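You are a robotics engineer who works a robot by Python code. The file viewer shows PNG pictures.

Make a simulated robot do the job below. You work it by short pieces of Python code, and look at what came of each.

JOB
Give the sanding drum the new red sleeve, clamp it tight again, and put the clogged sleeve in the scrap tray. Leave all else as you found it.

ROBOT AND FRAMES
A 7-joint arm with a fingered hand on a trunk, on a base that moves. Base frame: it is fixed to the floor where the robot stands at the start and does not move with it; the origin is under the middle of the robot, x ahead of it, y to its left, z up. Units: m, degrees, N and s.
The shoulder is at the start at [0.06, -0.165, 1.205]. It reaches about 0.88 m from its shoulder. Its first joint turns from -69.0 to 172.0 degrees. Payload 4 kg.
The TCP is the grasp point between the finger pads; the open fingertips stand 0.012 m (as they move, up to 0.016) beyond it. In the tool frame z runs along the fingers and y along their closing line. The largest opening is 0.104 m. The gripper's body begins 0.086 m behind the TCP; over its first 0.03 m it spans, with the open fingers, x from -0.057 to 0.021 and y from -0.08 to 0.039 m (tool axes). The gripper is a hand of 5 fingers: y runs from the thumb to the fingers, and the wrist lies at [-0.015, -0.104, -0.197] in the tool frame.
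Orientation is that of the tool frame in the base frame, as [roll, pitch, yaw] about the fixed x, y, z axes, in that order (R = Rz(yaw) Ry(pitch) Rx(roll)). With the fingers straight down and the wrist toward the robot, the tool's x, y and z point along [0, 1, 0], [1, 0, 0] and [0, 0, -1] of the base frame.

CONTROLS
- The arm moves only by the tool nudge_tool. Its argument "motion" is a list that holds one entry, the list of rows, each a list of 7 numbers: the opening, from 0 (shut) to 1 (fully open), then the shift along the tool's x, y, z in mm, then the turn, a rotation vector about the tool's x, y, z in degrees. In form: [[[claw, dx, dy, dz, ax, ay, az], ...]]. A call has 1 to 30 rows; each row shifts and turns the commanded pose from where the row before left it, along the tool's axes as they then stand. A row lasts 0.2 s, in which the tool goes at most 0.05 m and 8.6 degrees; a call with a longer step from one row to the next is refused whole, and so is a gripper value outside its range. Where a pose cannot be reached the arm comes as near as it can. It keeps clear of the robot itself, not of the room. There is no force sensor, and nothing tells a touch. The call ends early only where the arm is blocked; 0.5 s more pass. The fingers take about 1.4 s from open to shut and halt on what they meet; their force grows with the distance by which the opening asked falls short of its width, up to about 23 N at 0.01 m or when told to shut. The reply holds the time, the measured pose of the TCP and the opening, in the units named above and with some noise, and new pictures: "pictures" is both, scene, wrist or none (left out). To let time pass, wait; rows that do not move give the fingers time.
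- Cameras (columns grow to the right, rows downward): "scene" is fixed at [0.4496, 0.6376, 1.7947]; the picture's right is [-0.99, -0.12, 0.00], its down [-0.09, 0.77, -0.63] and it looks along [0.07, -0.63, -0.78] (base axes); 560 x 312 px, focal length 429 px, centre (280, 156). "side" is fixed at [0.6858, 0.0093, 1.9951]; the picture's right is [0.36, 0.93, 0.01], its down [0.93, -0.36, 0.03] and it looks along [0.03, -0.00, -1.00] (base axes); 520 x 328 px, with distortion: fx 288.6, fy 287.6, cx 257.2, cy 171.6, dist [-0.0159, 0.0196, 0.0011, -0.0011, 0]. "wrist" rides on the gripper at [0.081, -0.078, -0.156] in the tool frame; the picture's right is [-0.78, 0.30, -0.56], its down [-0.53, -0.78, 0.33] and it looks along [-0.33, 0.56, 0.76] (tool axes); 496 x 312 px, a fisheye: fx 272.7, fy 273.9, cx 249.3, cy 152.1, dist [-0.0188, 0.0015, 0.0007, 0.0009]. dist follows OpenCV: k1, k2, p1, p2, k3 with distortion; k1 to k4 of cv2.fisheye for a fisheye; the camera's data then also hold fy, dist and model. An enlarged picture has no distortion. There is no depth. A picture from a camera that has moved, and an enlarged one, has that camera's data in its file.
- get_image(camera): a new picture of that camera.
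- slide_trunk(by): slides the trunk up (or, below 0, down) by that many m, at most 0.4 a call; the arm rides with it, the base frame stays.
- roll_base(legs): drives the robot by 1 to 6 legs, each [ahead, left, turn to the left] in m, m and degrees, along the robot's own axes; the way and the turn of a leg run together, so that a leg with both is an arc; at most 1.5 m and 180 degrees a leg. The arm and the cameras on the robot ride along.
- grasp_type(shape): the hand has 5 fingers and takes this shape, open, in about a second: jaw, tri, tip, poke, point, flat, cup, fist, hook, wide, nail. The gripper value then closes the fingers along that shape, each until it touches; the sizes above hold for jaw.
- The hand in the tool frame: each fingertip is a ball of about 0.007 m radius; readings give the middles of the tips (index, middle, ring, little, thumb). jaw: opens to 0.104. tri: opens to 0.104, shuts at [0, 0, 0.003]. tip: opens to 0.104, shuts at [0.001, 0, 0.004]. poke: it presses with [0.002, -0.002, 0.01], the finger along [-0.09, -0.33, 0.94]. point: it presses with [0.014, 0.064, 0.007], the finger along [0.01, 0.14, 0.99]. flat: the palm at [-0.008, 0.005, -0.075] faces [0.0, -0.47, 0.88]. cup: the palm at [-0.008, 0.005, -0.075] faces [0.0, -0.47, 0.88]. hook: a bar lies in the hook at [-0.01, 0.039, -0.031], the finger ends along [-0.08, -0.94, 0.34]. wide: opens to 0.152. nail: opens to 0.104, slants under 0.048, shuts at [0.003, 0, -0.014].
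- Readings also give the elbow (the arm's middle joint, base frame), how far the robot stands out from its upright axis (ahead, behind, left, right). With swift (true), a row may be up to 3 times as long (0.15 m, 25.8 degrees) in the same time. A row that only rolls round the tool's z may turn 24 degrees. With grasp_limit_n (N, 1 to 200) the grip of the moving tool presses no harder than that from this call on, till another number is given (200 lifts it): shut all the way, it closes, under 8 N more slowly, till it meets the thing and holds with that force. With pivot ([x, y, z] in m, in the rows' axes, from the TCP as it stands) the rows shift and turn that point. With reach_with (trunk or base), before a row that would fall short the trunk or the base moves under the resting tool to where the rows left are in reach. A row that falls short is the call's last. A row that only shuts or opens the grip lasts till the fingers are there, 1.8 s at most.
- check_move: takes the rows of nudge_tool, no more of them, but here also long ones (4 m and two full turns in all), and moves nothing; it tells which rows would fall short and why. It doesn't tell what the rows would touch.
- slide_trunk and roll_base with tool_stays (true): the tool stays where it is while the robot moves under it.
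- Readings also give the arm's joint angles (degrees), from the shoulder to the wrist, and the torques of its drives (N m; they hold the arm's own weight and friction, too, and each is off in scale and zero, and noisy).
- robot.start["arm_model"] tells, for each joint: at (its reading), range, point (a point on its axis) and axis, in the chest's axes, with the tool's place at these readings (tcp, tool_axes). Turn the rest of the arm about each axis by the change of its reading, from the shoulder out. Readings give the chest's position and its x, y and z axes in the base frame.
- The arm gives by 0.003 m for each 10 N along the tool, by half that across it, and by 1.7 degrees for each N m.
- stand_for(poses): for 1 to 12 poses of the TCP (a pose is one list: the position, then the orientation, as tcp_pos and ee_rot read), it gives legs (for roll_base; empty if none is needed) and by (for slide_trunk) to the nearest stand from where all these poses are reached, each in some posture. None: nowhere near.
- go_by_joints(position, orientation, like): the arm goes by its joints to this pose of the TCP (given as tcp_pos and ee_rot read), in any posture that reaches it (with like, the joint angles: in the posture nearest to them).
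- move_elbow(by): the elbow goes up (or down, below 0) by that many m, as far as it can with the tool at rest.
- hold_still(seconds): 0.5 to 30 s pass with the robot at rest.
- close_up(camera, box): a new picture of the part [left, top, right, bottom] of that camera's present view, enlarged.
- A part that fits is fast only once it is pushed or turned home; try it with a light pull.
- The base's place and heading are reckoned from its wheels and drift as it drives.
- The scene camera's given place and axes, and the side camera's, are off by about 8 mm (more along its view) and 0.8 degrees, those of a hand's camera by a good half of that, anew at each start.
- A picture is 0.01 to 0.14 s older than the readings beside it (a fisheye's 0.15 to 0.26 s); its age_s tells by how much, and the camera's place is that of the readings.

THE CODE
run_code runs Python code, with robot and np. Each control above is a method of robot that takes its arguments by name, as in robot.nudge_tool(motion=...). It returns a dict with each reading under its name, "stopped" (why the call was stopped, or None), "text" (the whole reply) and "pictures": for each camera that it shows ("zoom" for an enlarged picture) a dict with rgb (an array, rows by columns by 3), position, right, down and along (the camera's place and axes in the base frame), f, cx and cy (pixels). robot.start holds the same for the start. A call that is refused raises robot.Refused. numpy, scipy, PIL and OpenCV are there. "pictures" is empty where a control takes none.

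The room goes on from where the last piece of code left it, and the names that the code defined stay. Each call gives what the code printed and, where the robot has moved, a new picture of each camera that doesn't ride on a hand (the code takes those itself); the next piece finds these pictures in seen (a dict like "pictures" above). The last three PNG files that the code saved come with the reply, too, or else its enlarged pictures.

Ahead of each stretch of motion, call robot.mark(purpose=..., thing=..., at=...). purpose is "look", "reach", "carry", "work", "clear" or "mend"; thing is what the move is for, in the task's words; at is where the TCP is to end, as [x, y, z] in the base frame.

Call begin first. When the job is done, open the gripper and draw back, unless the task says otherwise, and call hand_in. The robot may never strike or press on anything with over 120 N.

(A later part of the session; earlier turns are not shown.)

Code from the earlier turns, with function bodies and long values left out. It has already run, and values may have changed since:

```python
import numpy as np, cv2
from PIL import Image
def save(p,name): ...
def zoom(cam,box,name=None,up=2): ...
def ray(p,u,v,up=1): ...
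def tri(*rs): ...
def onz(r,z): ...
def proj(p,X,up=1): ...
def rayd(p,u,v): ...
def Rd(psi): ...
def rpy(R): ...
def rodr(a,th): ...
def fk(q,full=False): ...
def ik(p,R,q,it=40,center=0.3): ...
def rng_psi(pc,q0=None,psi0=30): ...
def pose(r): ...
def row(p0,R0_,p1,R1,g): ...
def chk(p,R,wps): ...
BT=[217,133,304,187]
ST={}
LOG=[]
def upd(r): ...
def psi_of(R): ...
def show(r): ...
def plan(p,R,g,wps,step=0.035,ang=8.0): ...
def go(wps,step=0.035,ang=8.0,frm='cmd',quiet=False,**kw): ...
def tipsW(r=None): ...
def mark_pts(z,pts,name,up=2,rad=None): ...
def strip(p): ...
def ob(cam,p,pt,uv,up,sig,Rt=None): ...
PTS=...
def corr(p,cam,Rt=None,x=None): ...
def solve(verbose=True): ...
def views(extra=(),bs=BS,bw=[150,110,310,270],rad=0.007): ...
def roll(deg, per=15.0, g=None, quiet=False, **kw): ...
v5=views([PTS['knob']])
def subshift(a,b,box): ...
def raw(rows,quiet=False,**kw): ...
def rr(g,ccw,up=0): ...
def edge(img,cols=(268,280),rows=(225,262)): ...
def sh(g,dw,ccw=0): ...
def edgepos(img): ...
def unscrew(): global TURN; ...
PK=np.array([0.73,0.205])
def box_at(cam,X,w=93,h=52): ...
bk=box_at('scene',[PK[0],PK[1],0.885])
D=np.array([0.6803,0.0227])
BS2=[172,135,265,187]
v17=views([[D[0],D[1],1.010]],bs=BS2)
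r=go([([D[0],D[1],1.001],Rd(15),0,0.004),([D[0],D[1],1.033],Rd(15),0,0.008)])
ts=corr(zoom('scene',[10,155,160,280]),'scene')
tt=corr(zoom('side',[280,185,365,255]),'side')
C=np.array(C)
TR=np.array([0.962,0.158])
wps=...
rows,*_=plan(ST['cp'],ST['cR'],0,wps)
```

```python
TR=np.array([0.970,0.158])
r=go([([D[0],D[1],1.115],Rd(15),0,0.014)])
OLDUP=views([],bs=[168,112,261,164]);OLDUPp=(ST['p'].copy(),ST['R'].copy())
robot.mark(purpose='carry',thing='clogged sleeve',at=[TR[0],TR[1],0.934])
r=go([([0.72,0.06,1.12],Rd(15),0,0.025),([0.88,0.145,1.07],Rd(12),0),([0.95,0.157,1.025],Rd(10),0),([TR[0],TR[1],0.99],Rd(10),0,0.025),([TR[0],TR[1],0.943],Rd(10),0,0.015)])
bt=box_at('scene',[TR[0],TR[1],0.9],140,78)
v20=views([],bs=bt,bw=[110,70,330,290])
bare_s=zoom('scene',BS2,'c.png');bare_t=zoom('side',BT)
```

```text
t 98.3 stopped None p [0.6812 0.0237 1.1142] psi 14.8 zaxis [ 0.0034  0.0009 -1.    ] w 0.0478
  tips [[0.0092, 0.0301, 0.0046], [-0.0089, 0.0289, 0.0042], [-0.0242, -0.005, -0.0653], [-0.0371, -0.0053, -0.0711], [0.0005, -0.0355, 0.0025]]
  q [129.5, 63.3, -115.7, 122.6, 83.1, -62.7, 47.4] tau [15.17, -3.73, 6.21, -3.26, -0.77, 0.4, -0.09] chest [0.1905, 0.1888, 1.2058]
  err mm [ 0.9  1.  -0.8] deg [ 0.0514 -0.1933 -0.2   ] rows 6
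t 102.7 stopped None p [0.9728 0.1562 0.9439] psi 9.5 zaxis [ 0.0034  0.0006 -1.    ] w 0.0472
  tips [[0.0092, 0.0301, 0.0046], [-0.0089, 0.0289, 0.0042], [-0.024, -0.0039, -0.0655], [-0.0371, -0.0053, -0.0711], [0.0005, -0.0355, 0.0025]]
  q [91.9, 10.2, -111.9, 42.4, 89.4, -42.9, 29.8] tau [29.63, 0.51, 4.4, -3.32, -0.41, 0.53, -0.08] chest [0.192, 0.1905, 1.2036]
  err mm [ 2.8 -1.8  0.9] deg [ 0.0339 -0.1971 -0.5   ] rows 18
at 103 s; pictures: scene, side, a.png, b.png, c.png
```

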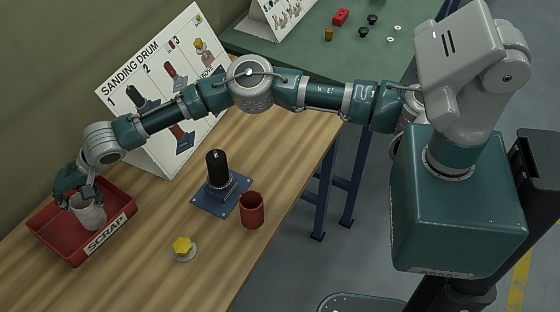

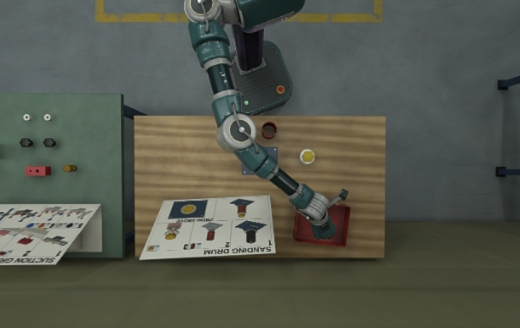

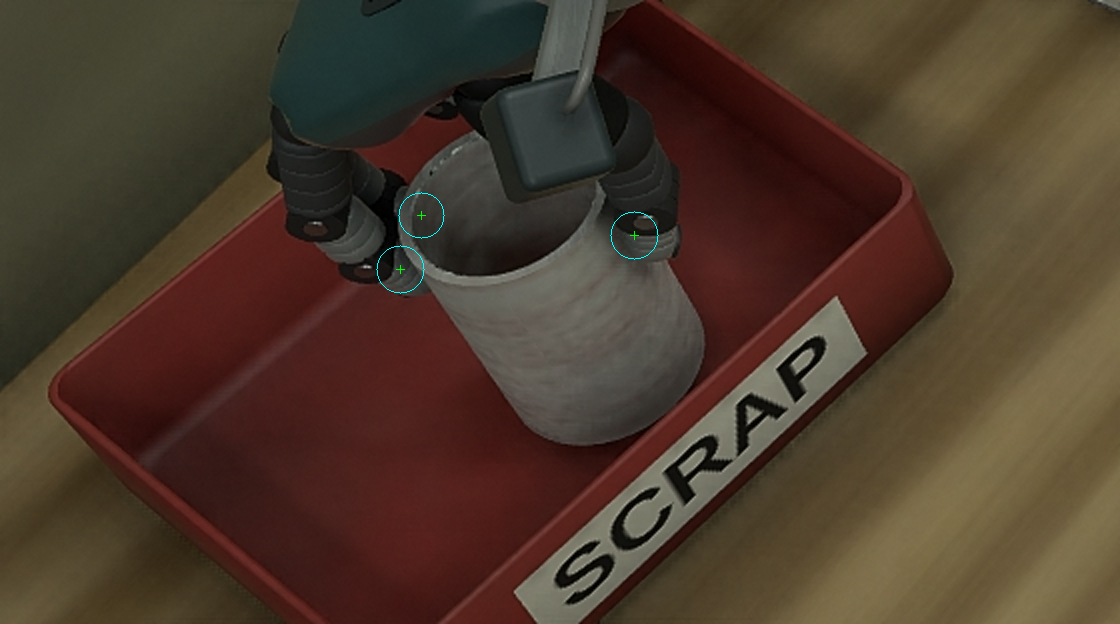

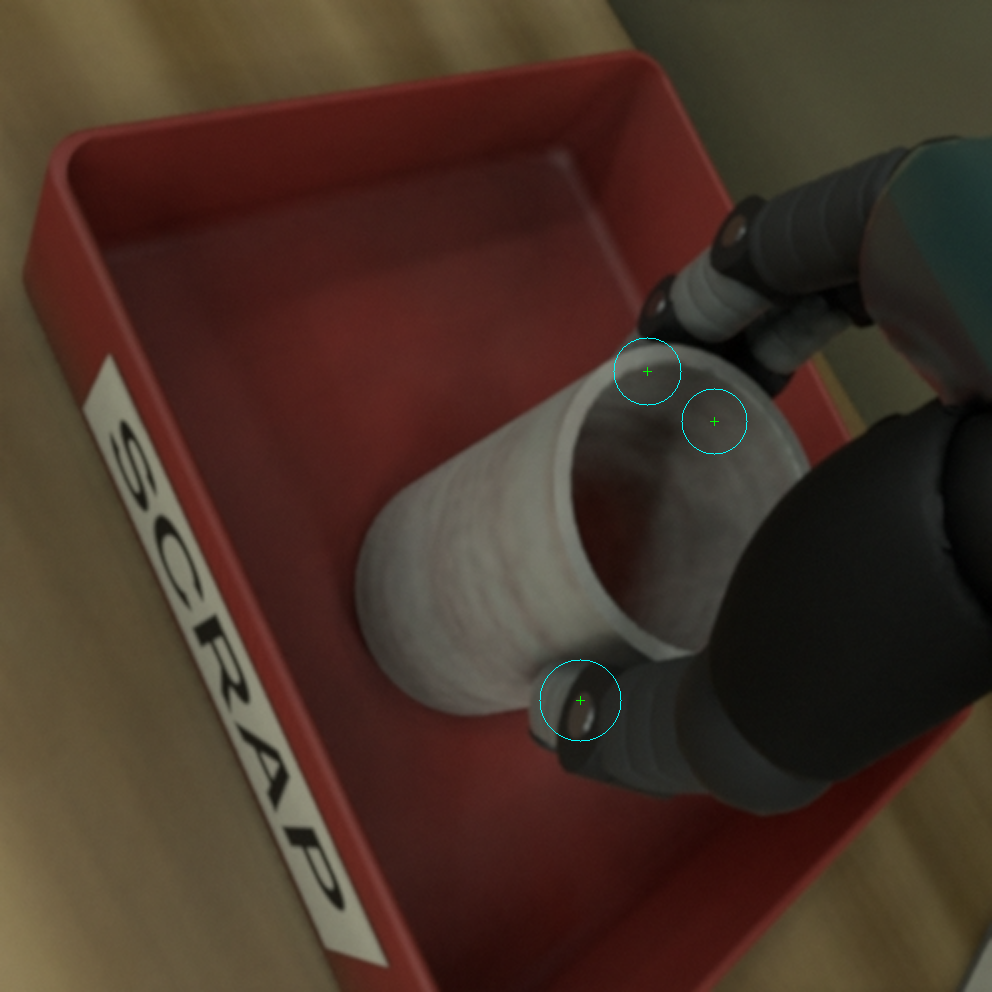

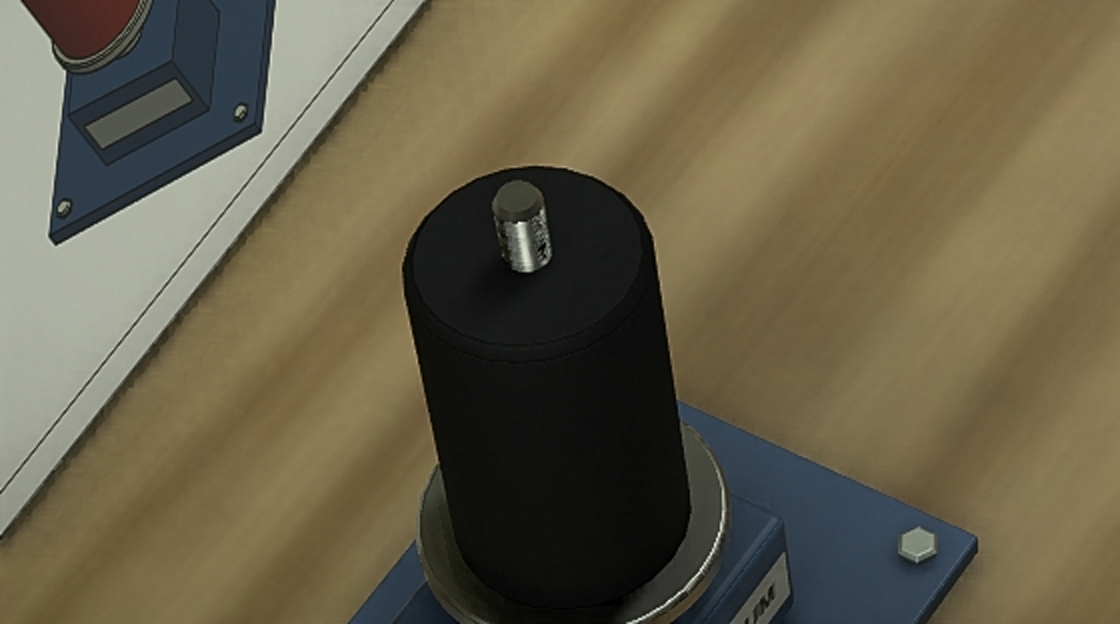

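```python
r=go([([TR[0],TR[1],0.931],Rd(10),0,0.004),([TR[0],TR[1],0.931],Rd(10),0)])
v21=views([],bs=bt,bw=[110,70,330,290])
```

```text
t 103.7 stopped None p [0.974  0.1569 0.9334] psi 9.5 zaxis [ 0.0049  0.0026 -1.    ] w 0.0474
  tips [[0.0096, 0.0292, 0.0041], [-0.0085, 0.0284, 0.004], [-0.024, -0.0039, -0.0655], [-0.0371, -0.0053, -0.0711], [0.0006, -0.0358, 0.0017]]
  q [90.6, 9.6, -111.6, 40.8, 89.2, -42.1, 29.1] tau [25.91, 0.31, 3.68, -2.79, -0.28, 0.21, -0.11] chest [0.1914, 0.1915, 1.2045]
  err mm [ 4.  -1.1  2.4] deg [ 0.1494 -0.2787 -0.5003] rows 4
at 104 s; pictures: scene, side, a.png, b.png
```

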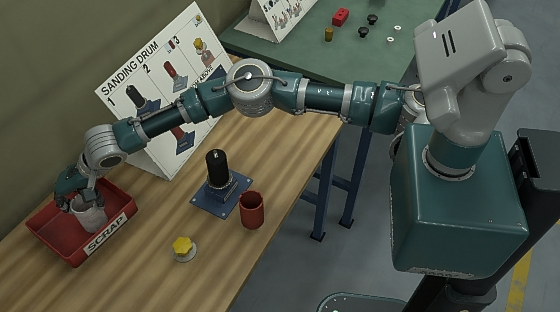

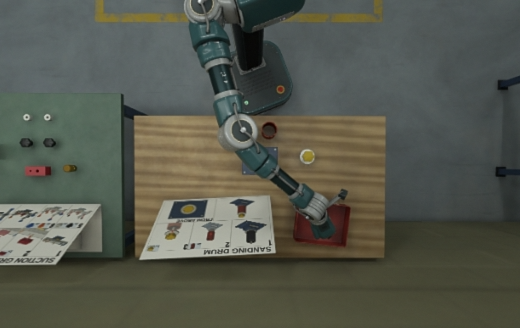

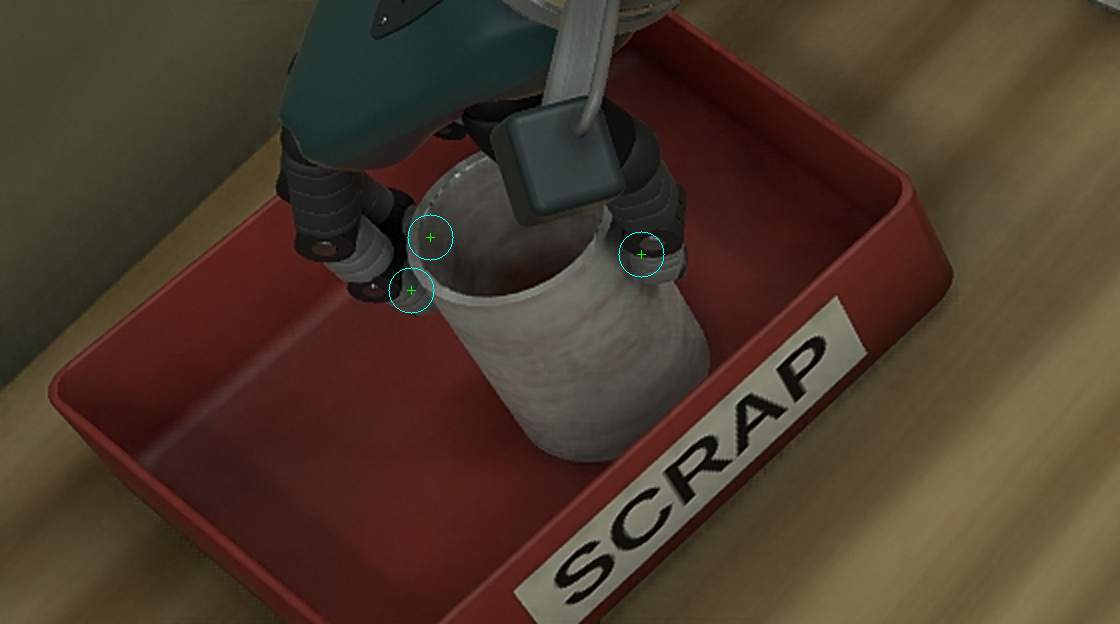

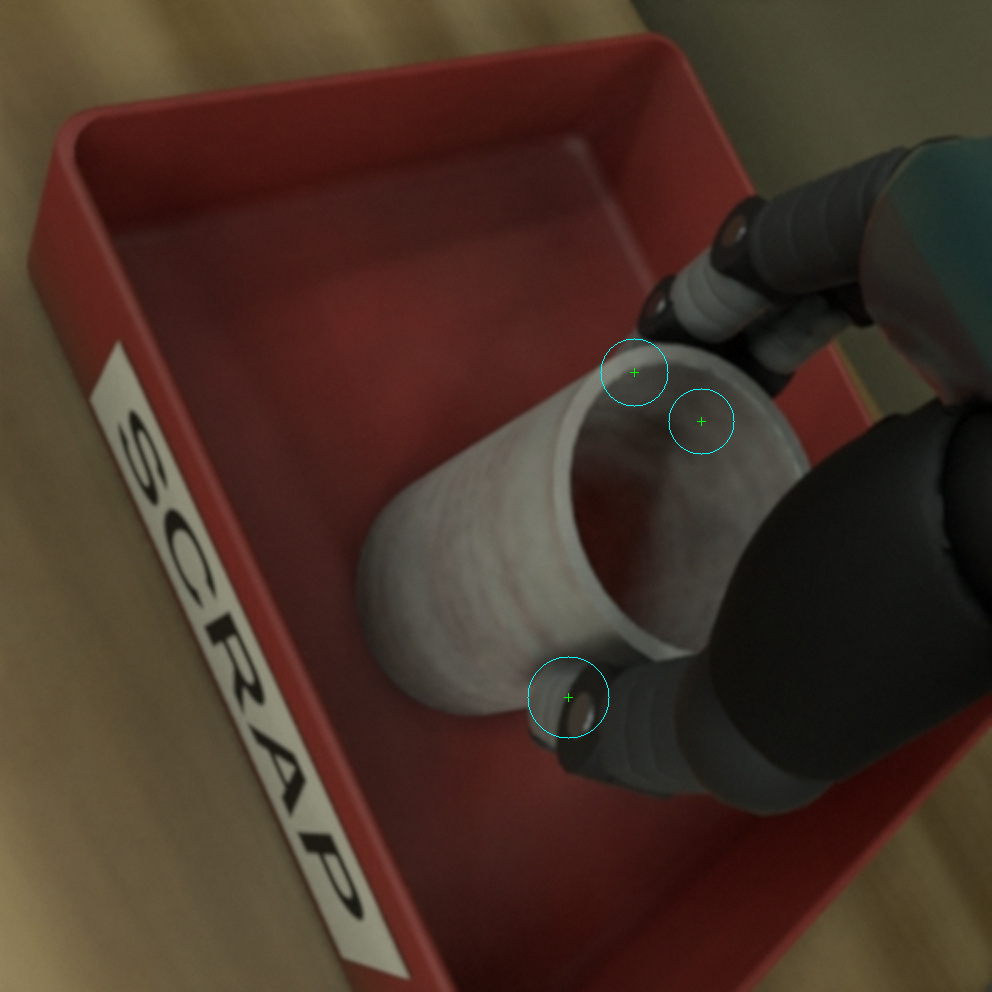

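```python
N=np.array([0.5863,0.0948])
robot.mark(purpose='clear',thing='clogged sleeve',at=[0.955,0.158,1.0])
r=raw([rr(0.76,0)],quiet=True)
for ps in (15,35,55):
    wps=[([TR[0],TR[1],0.975],Rd(10),0.78,0.022),([0.95,0.16,1.01],Rd(10),0.8),([0.72,0.17,1.05],Rd((ps+10)/2),0.8,0.042),([0.61,0.12,1.02],Rd(ps),0.8),([N[0],N[1],0.985],Rd(ps),0.8,0.025),([N[0],N[1],0.930],Rd(ps),0.78,0.02)]
    rows,*_=plan(ST['cp'],ST['cR'],0.76,wps);print(ps,len(rows),robot.check_move(motion=[rows])['text'])
    q,e=ik(np.array([N[0]-0.19,N[1]-0.19,0.93-1.205]),Rd(ps),np.array([116.9, 63.4, -124.3, 125.9, 61.3, -51.5, 59.0]));print(q,e)
```

```text
15 19 every row is in reach
fingertips at the last pose, as now bent (base frame): [[0.632, 0.115, 0.925], [0.635, 0.099, 0.925], [0.587, 0.07, 0.986], [0.589, 0.059, 0.991], [0.542, 0.083, 0.926]]
[ 69.7709  60.1292 -87.5297 141.7508  37.1274 -75.0214  71.7883] 4.930181682348479e-16
35 19 every row is in reach
fingertips at the last pose, as now bent (base frame): [[0.622, 0.129, 0.925], [0.631, 0.115, 0.925], [0.596, 0.071, 0.986], [0.602, 0.062, 0.991], [0.549, 0.069, 0.926]]
[ 68.9966  65.6128 -85.2024 138.4268  48.0381 -58.9079  45.7269] 3.7584286996773e-16
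55 19 every row is in reach
fingertips at the last pose, as now bent (base frame): [[0.609, 0.139, 0.925], [0.622, 0.128, 0.925], [0.604, 0.075, 0.986], [0.613, 0.068, 0.991], [0.56, 0.056, 0.926]]
[ 70.195   67.3803 -84.669  132.7969  67.3079 -49.4752  13.9602] 3.29137427968386e-16
at 105 s; pictures: scene, side
```

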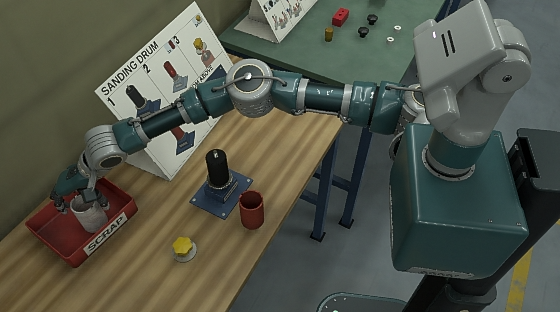

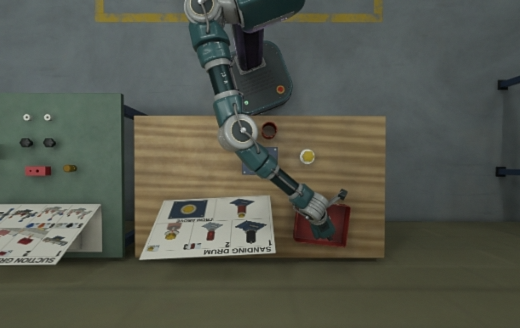

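```python
r=go([([TR[0],TR[1],0.975],Rd(10),0.78,0.022),([0.955,0.16,1.005],Rd(10),0.8)],quiet=True)
robot.mark(purpose='reach',thing='new red sleeve',at=[N[0],N[1],0.930])
r=go([([0.72,0.17,1.05],Rd(20),0.8,0.042),([0.61,0.12,1.02],Rd(30),0.82),([N[0],N[1],0.985],Rd(30),0.82,0.025),([N[0],N[1],0.930],Rd(30),0.78,0.018),([N[0],N[1],0.930],Rd(30),0.78)])
bn=box_at('scene',[N[0],N[1],0.925])
v22=views([[N[0],N[1],0.947]],bs=bn)
bare_t=zoom('side',BT,'c.png')
```

```text
t 111.0 stopped None p [0.5891 0.0948 0.9309] psi 29.6 zaxis [-0.0009  0.0015 -1.    ] w 0.083
  tips [[0.0087, 0.0479, 0.0045], [-0.0089, 0.0467, 0.0046], [-0.0252, -0.0074, -0.0554], [-0.0361, -0.0096, -0.0618], [-0.0001, -0.0493, 0.0033]]
  q [103.2, 60.5, -123.2, 139.4, 41.4, -51.3, 67.8] tau [14.18, -0.99, 5.26, 1.76, -0.72, 0.3, -0.08] chest [0.1905, 0.189, 1.2054]
  err mm [2.8 0.  0.9] deg [ 0.0868  0.0497 -0.4   ] rows 17
at 111 s; pictures: scene, side, a.png, b.png, c.png
```

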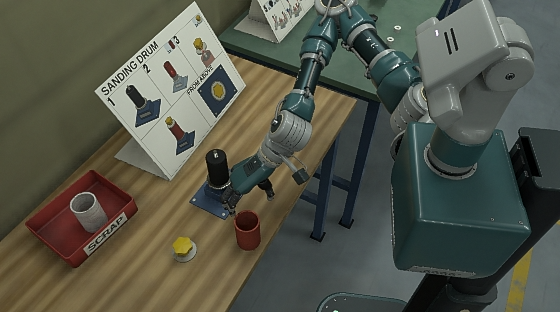

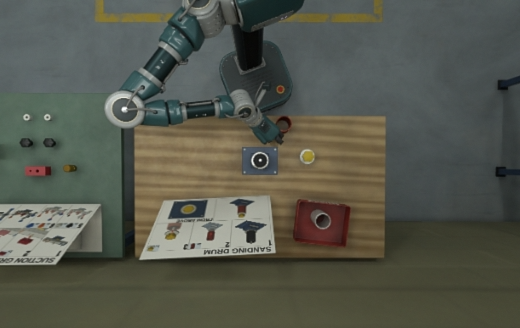

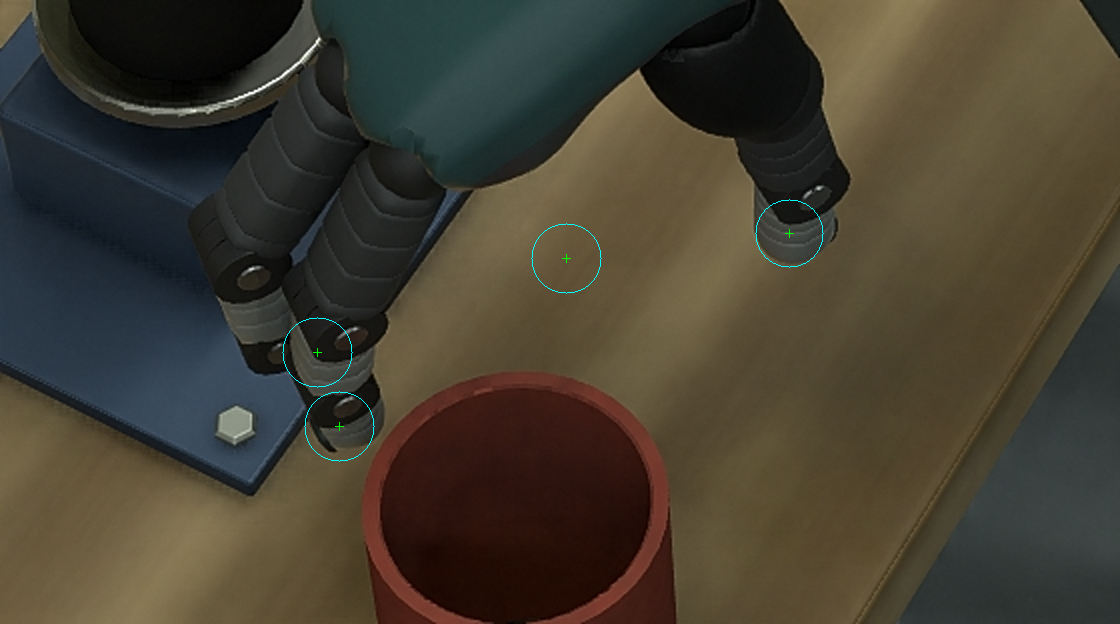

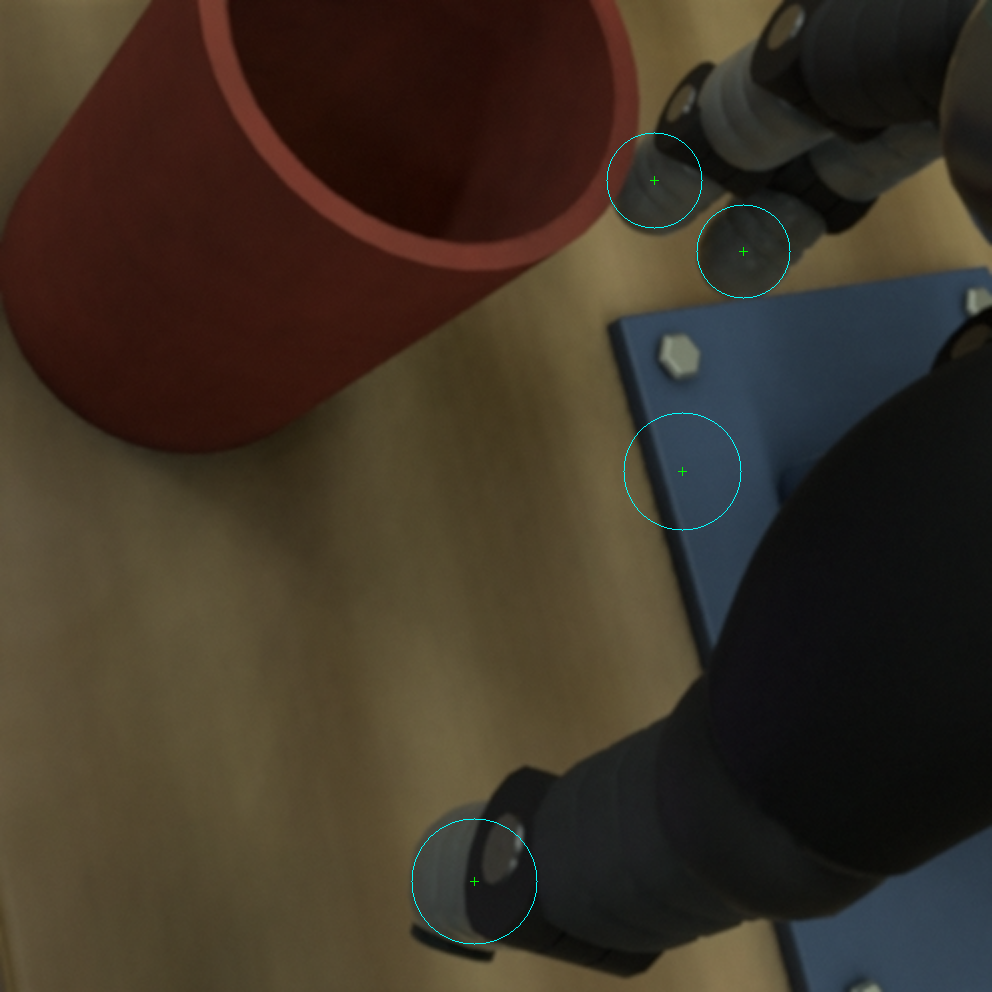

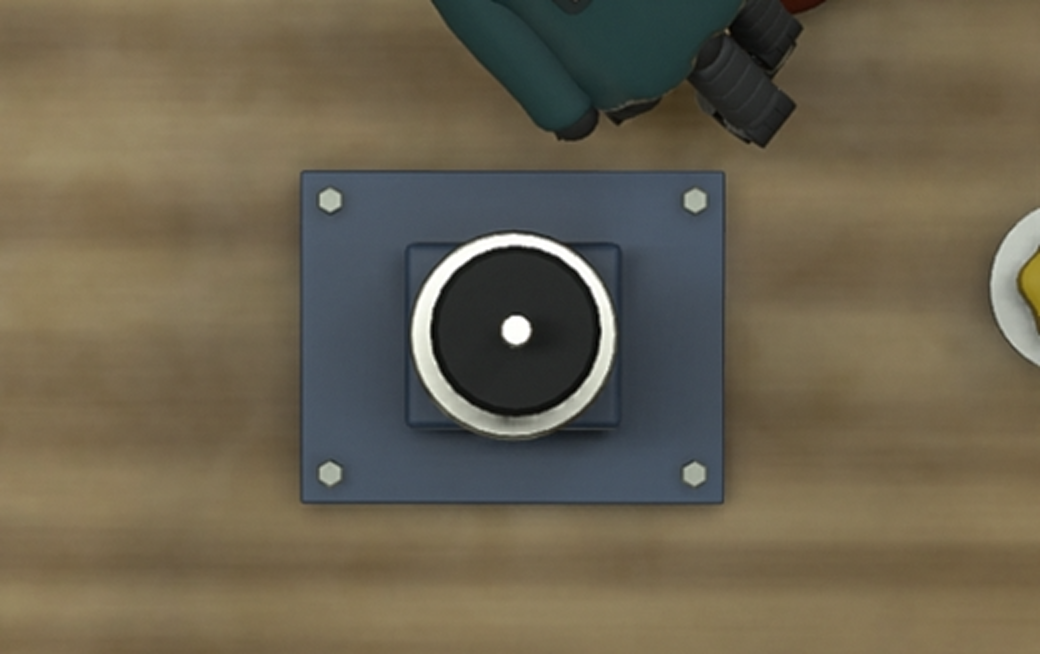

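```python
n_s=zoom('scene',[202,200,295,252],'a.png');n_t=zoom('side',[240,97,327,152],'b.png')
w=robot.get_image(camera='wrist')['pictures']['wrist'];Image.fromarray(cv2.resize(w['rgb'],None,fx=2,fy=2,interpolation=cv2.INTER_CUBIC)).save('c.png')
for r_ in LOG[-3:]: print(r_['text'])
```

```text
time: 105.3
tcp_pos: [0.9737, 0.1577, 0.9318]
ee_rot: [179.8, 0.0, 99.5]
grip_width: 0.0809
shape: tri
fingertips: [[0.0082, 0.047, 0.004], [-0.009, 0.0464, 0.0034], [-0.025, -0.0078, -0.0575], [-0.0357, -0.0082, -0.0619], [0.0005, -0.0477, 0.0034]]
joint angles: [90.5, 9.7, -111.7, 40.9, 89.1, -42.1, 29.3]
joint torques: [29.27, 0.51, 4.14, -2.9, -0.41, 0.53, -0.08]
elbow: [0.5867, -0.007, 1.1977]
joints allow a turn about the tool's z of: [40.0, -20.0]
trunk travel left (down, up): [-0.7, 0.21]
robot x, y, heading: [0.1855, 0.1943, 0.0]
stands out: [0.861, 0.24, 0.24, 0.283]
chest position: [0.1922, 0.1913, 1.2039]
chest axes: [[1.0, 0.0026, -0.0038], [-0.0026, 1.0, 0.0015], [0.0038, -0.0015, 1.0]]
time: 106.5
tcp_pos: [0.9592, 0.1589, 1.004]
ee_rot: [179.8, 0.0, 99.5]
grip_width: 0.0847
shape: tri
fingertips: [[0.0087, 0.0479, 0.0045], [-0.0089, 0.0501, 0.0046], [-0.0251, -0.0082, -0.0562], [-0.0357, -0.0082, -0.0619], [0.0002, -0.0495, 0.0031]]
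joint angles: [99.3, 13.6, -112.4, 51.0, 89.8, -47.4, 33.8]
joint torques: [28.36, 0.69, 5.05, -2.91, -0.44, 0.45, -0.06]
elbow: [0.5799, -0.0319, 1.2524]
joints allow a turn about the tool's z of: [50.0, -40.0]
trunk travel left (down, up): [-0.7, 0.21]
robot x, y, heading: [0.1854, 0.1943, 0.0]
stands out: [0.846, 0.24, 0.24, 0.308]
chest position: [0.1924, 0.1914, 1.2035]
chest axes: [[1.0, 0.0025, -0.0041], [-0.0025, 1.0, 0.0014], [0.0041, -0.0014, 1.0]]
time: 111.0
tcp_pos: [0.5891, 0.0948, 0.9309]
ee_rot: [180.0, -0.1, 119.6]
grip_width: 0.083
shape: tri
fingertips: [[0.0087, 0.0479, 0.0045], [-0.0089, 0.0467, 0.0046], [-0.0252, -0.0074, -0.0554], [-0.0361, -0.0096, -0.0618], [-0.0001, -0.0493, 0.0033]]
joint angles: [103.2, 60.5, -123.2, 139.4, 41.4, -51.3, 67.8]
joint torques: [14.18, -0.99, 5.26, 1.76, -0.72, 0.3, -0.08]
elbow: [0.428, -0.2589, 1.2348]
joints allow a turn about the tool's z of: [100.0, -30.0]
trunk travel left (down, up): [-0.7, 0.21]
robot x, y, heading: [0.1855, 0.1943, 0.0]
stands out: [0.473, 0.24, 0.24, 0.528]
chest position: [0.1905, 0.189, 1.2054]
chest axes: [[1.0, 0.0026, -0.0019], [-0.0026, 1.0, 0.0029], [0.0019, -0.0028, 1.0]]
at 111 s; pictures: a.png, b.png, c.png
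```

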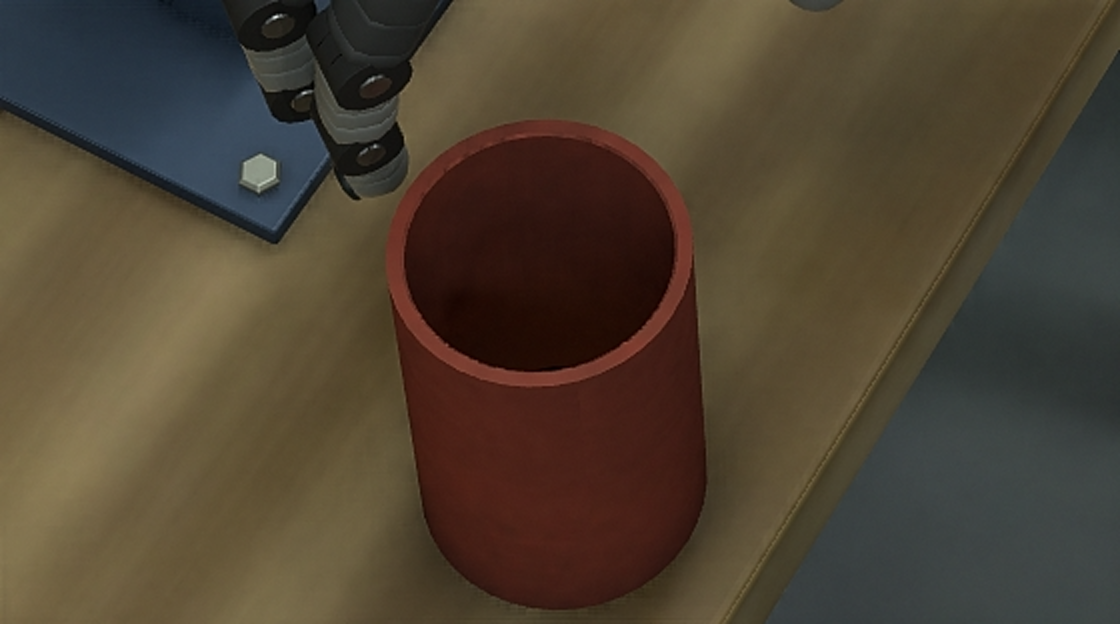

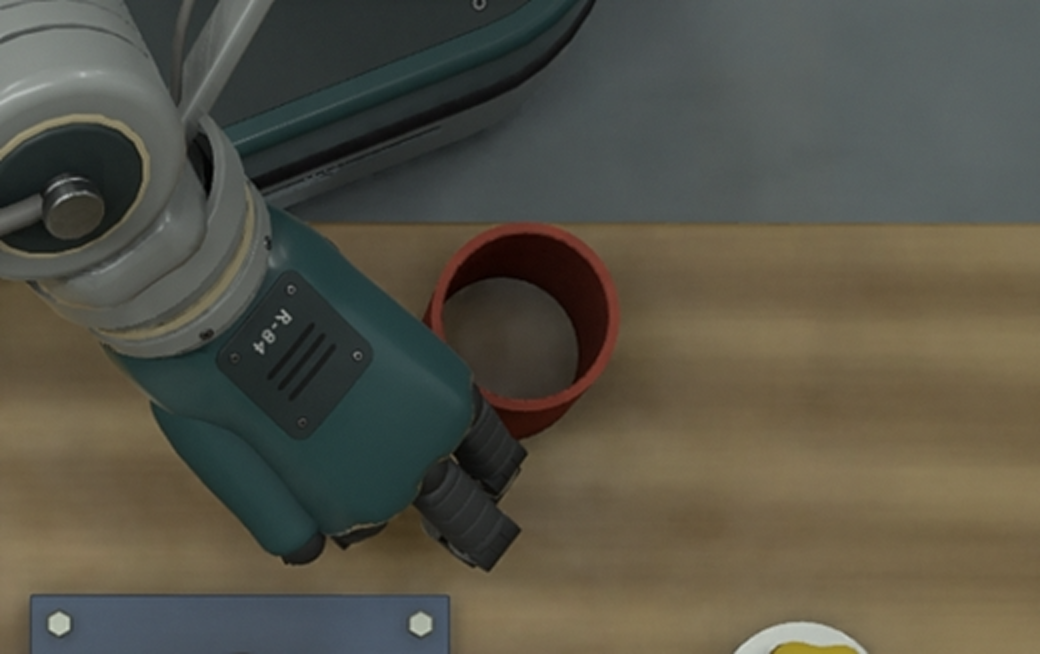

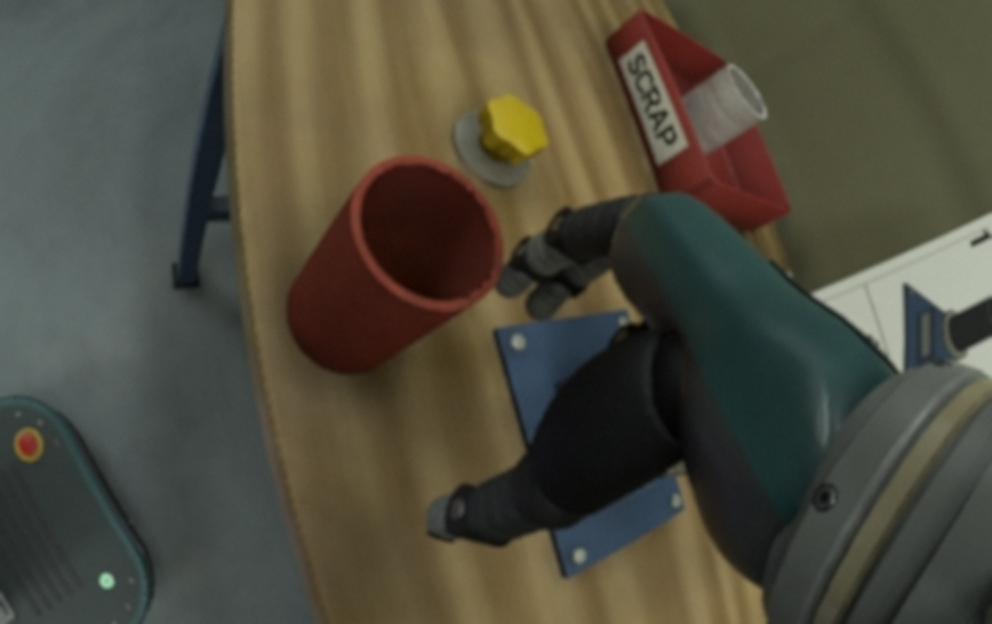

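```python
ns,nt=corr(n_s,'scene'),corr(n_t,'side')
print('top',*tri(ray(ns,540,253,2),ray(nt,526,317,2)));print('bot',*tri(ray(ns,564,487,2),ray(nt,512,346,2)))
print('old top', PTS['st'])
def on_tool_x(pic,uv,p,R,x):
    o,d=ray(corr(pic,'scene'),*uv,2);o=R.T@(o-p);d=R.T@d;return o+d*(x-o[0])/d[0]
r17=[r_ for r_ in LOG if abs(r_['time']-92.8)<0.05][0];p17,R17=pose(r17)
print('ring joint v17',on_tool_x(v17[0],(513,101),p17,R17,-0.018))
r5=[r_ for r_ in LOG if abs(r_['time']-15.7)<0.05][0];p5,R5=pose(r5)
print('ring PIP v5',on_tool_x(v5[0],(472,350),p5,R5,-0.033),'little',on_tool_x(v5[0],(378,348),p5,R5,-0.05))
for n,uv in(('ring',(630,112)),('little',(575,125))):
    o,d=ray(corr(bare_t,'side'),*uv,2)
    print(n,[ (ST['R'].T@(onz((o,d),z)-ST['p'])).round(3) for z in (0.955,0.97)])
z=zoom('scene',[215,150,308,202],'a.png')
Image.fromarray(cv2.resize(v22[0]['rgb'],None,fx=2,fy=2)).save('b.png')
```

```text
top [0.5853 0.1531 0.9513] [0.0002080115879085827, 0.00020801158790860502]
bot [0.5843 0.1569 0.8674] [0.00022089400443735808, 0.00022089400443744408]
old top [0.5856 0.0966 0.9515]
ring joint v17 [-0.018  -0.0004 -0.041 ]
ring PIP v5 [-0.033   0.0143 -0.0333] little [-0.05    0.0081 -0.0475]
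ring [array([-0.032,  0.028, -0.024]), array([-0.034,  0.029, -0.039])]
little [array([-0.046,  0.018, -0.024]), array([-0.047,  0.019, -0.039])]
at 111 s; pictures: a.png, b.png
```

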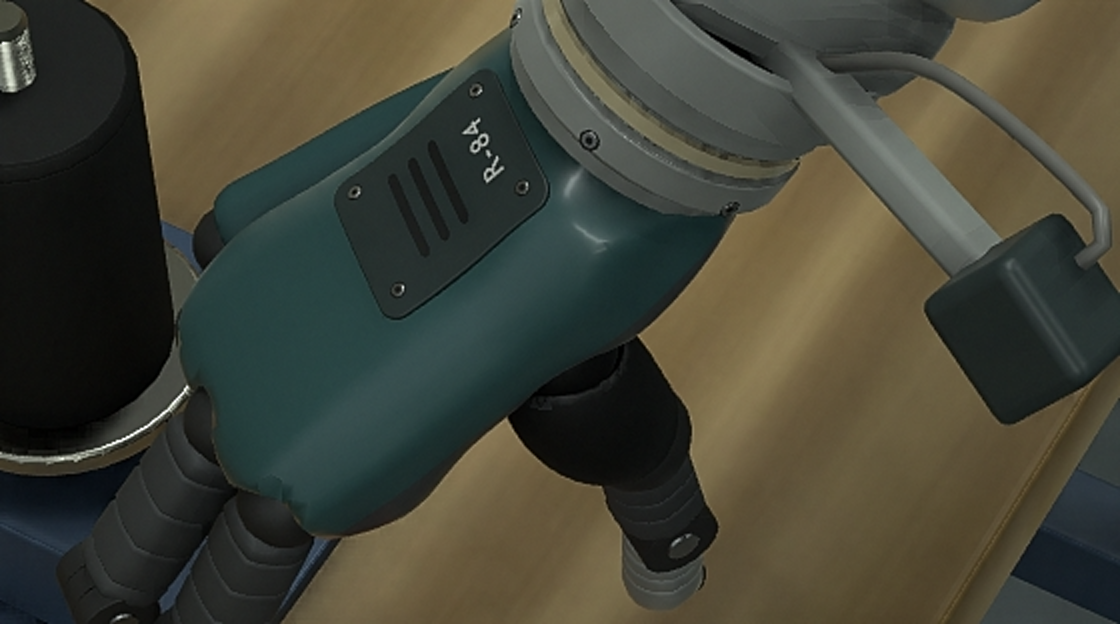

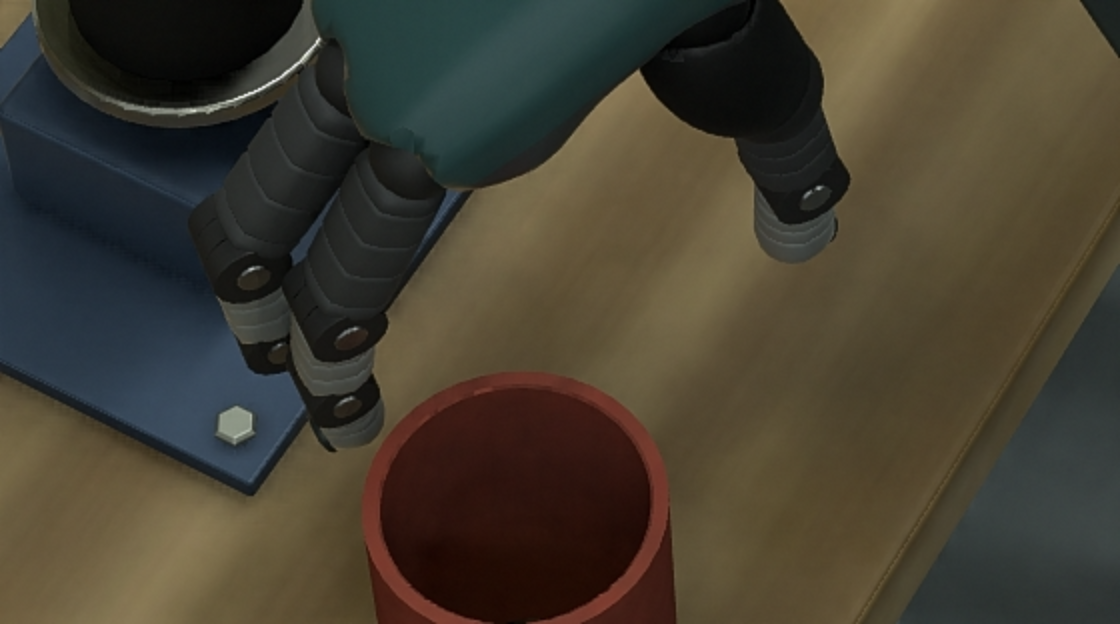

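```python
print('bot',*tri(ray(ns,564,487,2),ray(nt,504,351,2)))
top=tri(ray(ns,540,253,2),ray(nt,526,317,2))[0]
off=ST['p']-ST['cp'];print(off, ST['R'].T@(top-ST['p']))
N2=top[:2]+np.array([0.0007,-0.0012])-np.array([0.0015,0])
robot.mark(purpose='mend',thing='new red sleeve',at=[N2[0],N2[1],0.938])
c=ST['cp'].copy()
mid=c+Rd(30)@np.array([0.008,0.02,-0.008])
r=go([(c+Rd(30)@np.array([0,0.006,-0.007]),Rd(30),0.88,0.01),(mid,Rd(30),0.88,0.009),([N2[0],N2[1],0.938],Rd(30),0.85,0.009),([N2[0],N2[1],0.938],Rd(30),0.85)])
bn=box_at('scene',[N2[0],N2[1],0.925])
v23=views([top],bs=bn)
```

```text
bot [0.5847 0.1545 0.8629] [1.9829022403224474e-05, 1.982902240328623e-05]
[0.0028 0.     0.0009] [ 0.0526  0.0255 -0.0203]
t 113.3 stopped None p [0.5868 0.1532 0.9375] psi 29.6 zaxis [-0.0009  0.0015 -1.    ] w 0.0886
  tips [[0.0085, 0.0503, 0.0039], [-0.0088, 0.051, 0.0042], [-0.0254, -0.008, -0.0557], [-0.0373, -0.0077, -0.0616], [0.0002, -0.0509, 0.003]]
  q [100.9, 47.9, -118.1, 138.8, 41.2, -58.3, 78.4] tau [16.57, -0.33, 5.23, 1.03, -0.84, 0.21, -0.09] chest [0.1906, 0.1894, 1.2049]
  err mm [ 2.2839  1.2702 -0.5   ] deg [ 0.0868  0.0497 -0.4   ] rows 9
at 113 s; pictures: scene, side, a.png, b.png
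```

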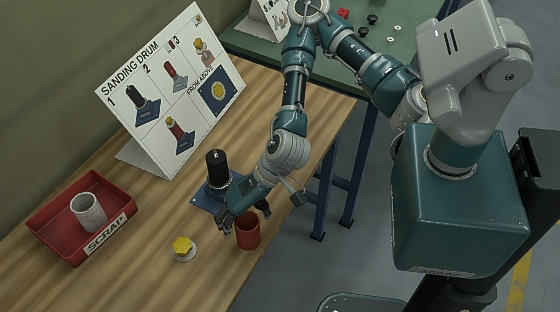

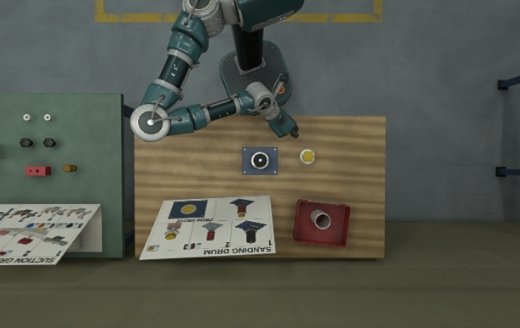

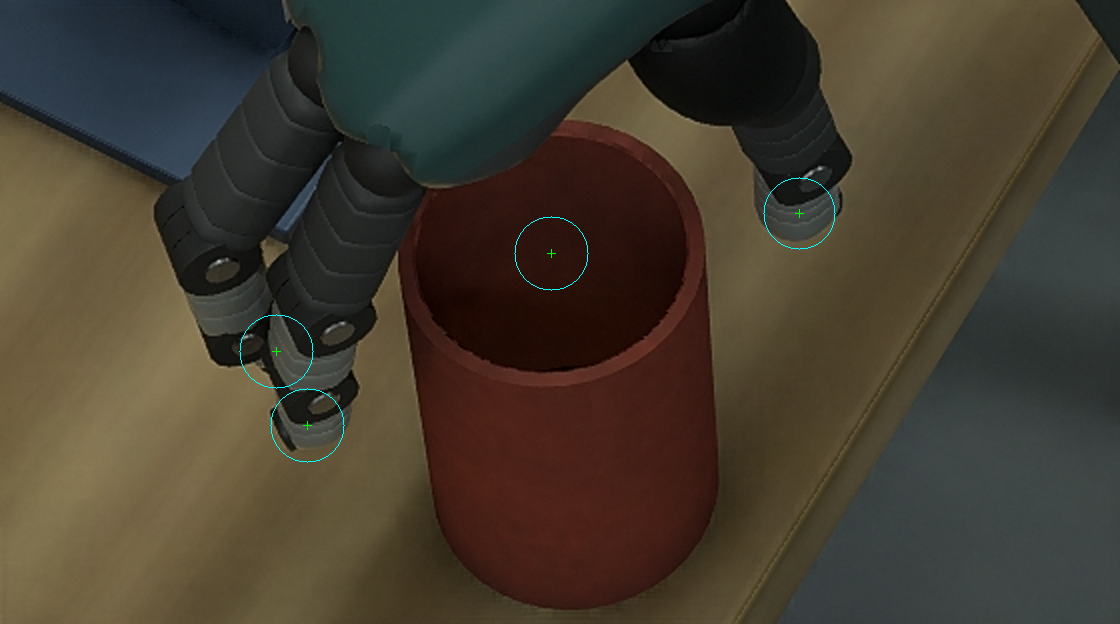

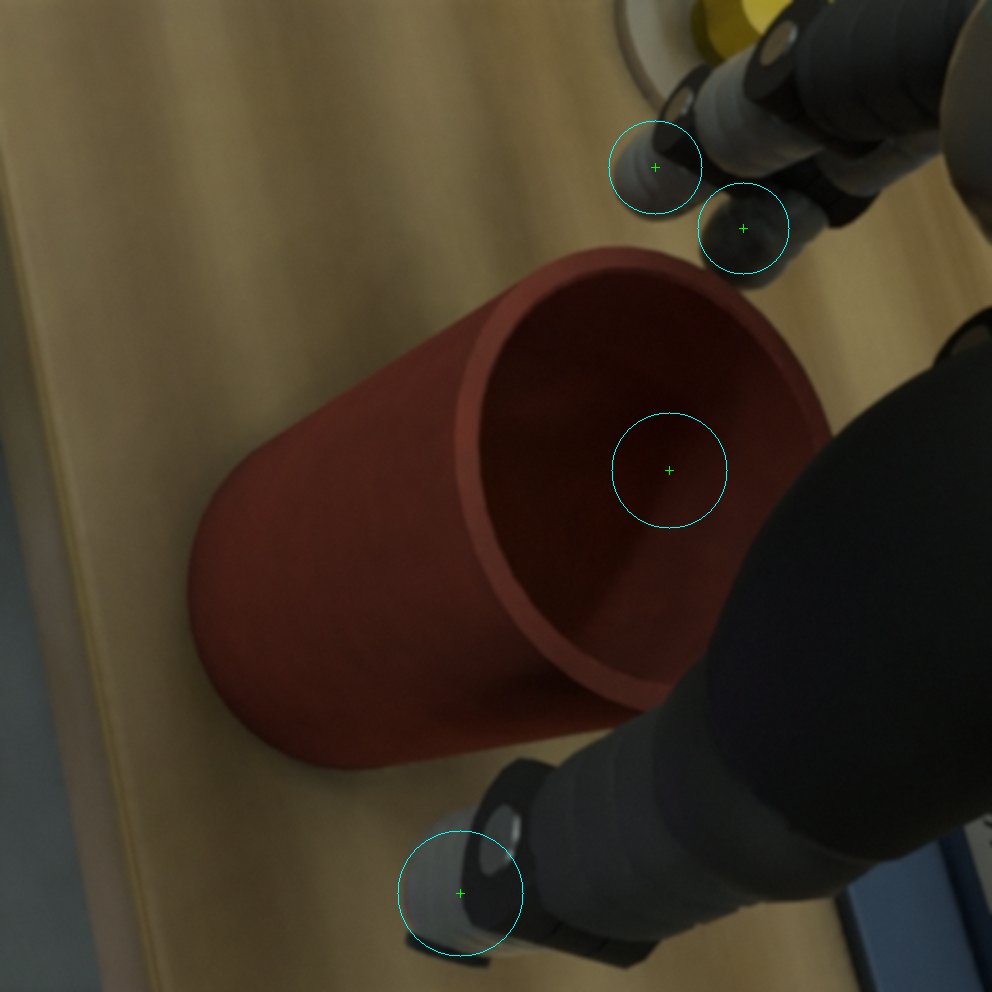

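```python
robot.mark(purpose='reach',thing='new red sleeve',at=[N2[0],N2[1],0.938])
r=raw([rr(0,0)],grasp_limit_n=15)
v24=views([top],bs=bn)
```

```text
t 115.2 stopped None p [0.587  0.1533 0.9375] psi 29.6 zaxis [-0.0009  0.0015 -1.    ] w 0.0563
  tips [[0.0078, 0.036, 0.004], [-0.009, 0.0327, 0.0041], [-0.0254, -0.008, -0.0557], [-0.0373, -0.0077, -0.0616], [0.0001, -0.0362, 0.003]]
  q [100.9, 47.9, -118.1, 138.8, 41.2, -58.2, 78.3] tau [16.26, -0.19, 5.15, 1.52, -0.88, 0.16, -0.07] chest [0.1907, 0.1895, 1.2049]
  err mm [ 2.4839  1.3702 -0.5   ] deg [ 0.0868  0.0497 -0.4   ]
at 115 s; pictures: scene, side, a.png, b.png
```

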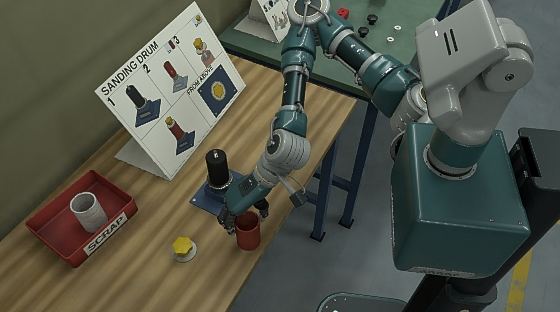

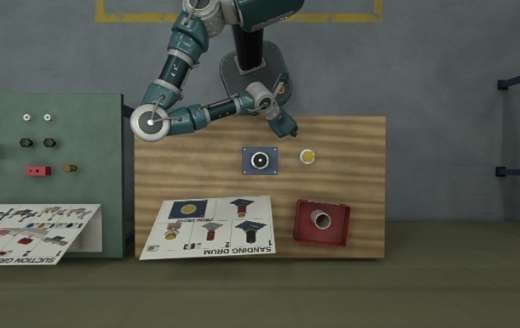

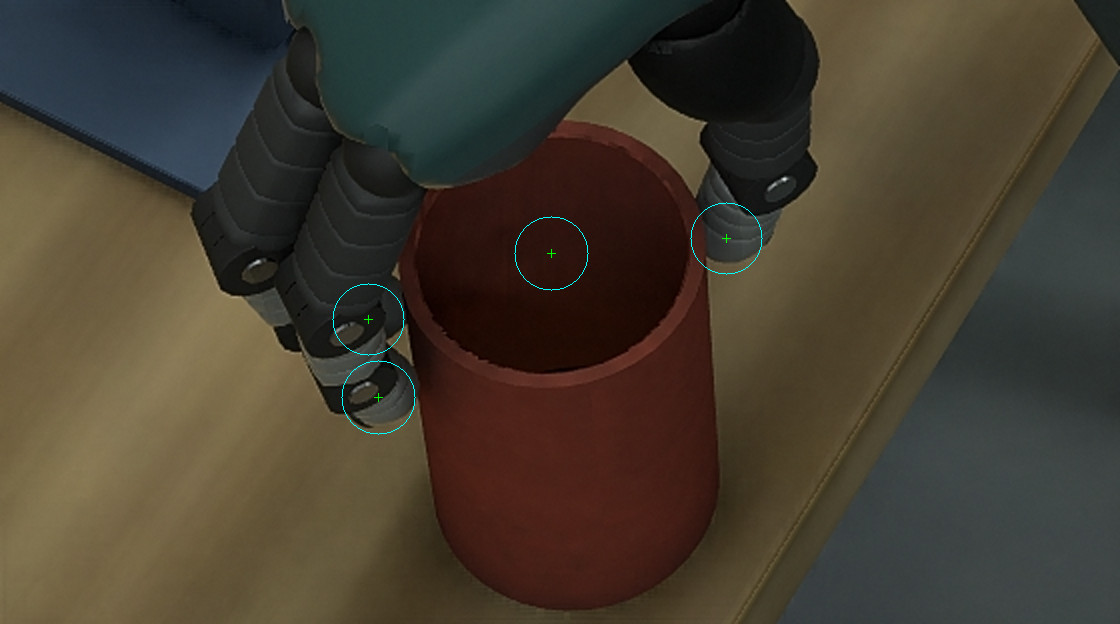

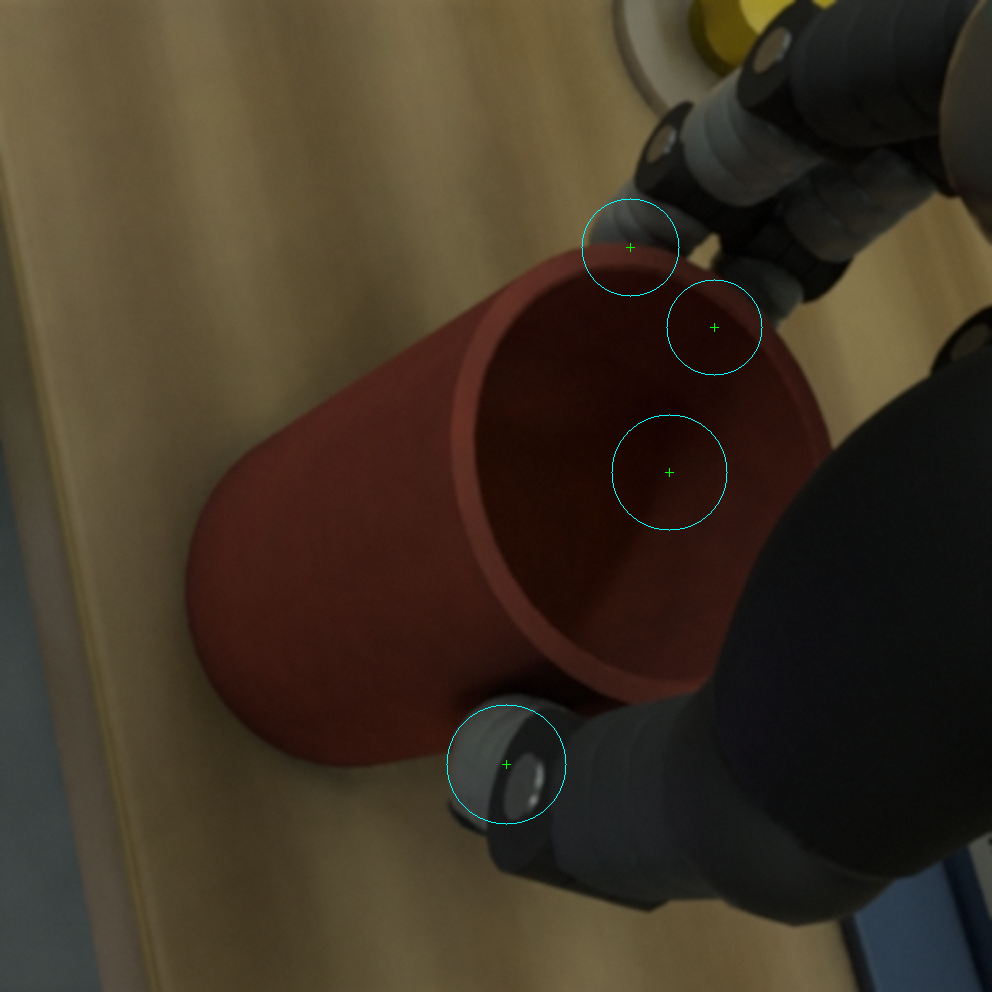

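```python
r=robot.hold_still(seconds=0.7);upd(r);show(r)
v24=views([top],bs=bn)
```

```text
t 115.9 stopped None p [0.587  0.1532 0.9373] psi 29.6 zaxis [-0.0009  0.0015 -1.    ] w 0.0509
  tips [[0.0087, 0.0326, 0.0043], [-0.0085, 0.0315, 0.0044], [-0.0246, -0.0072, -0.0575], [-0.036, -0.0072, -0.0638], [-0.0004, -0.0339, 0.0034]]
  q [100.9, 47.9, -118.1, 138.8, 41.2, -58.2, 78.3] tau [15.96, -0.26, 5.27, 1.4, -1.05, 0.14, -0.04] chest [0.1901, 0.1897, 1.2054]
at 116 s; pictures: scene, side, a.png, b.png
```

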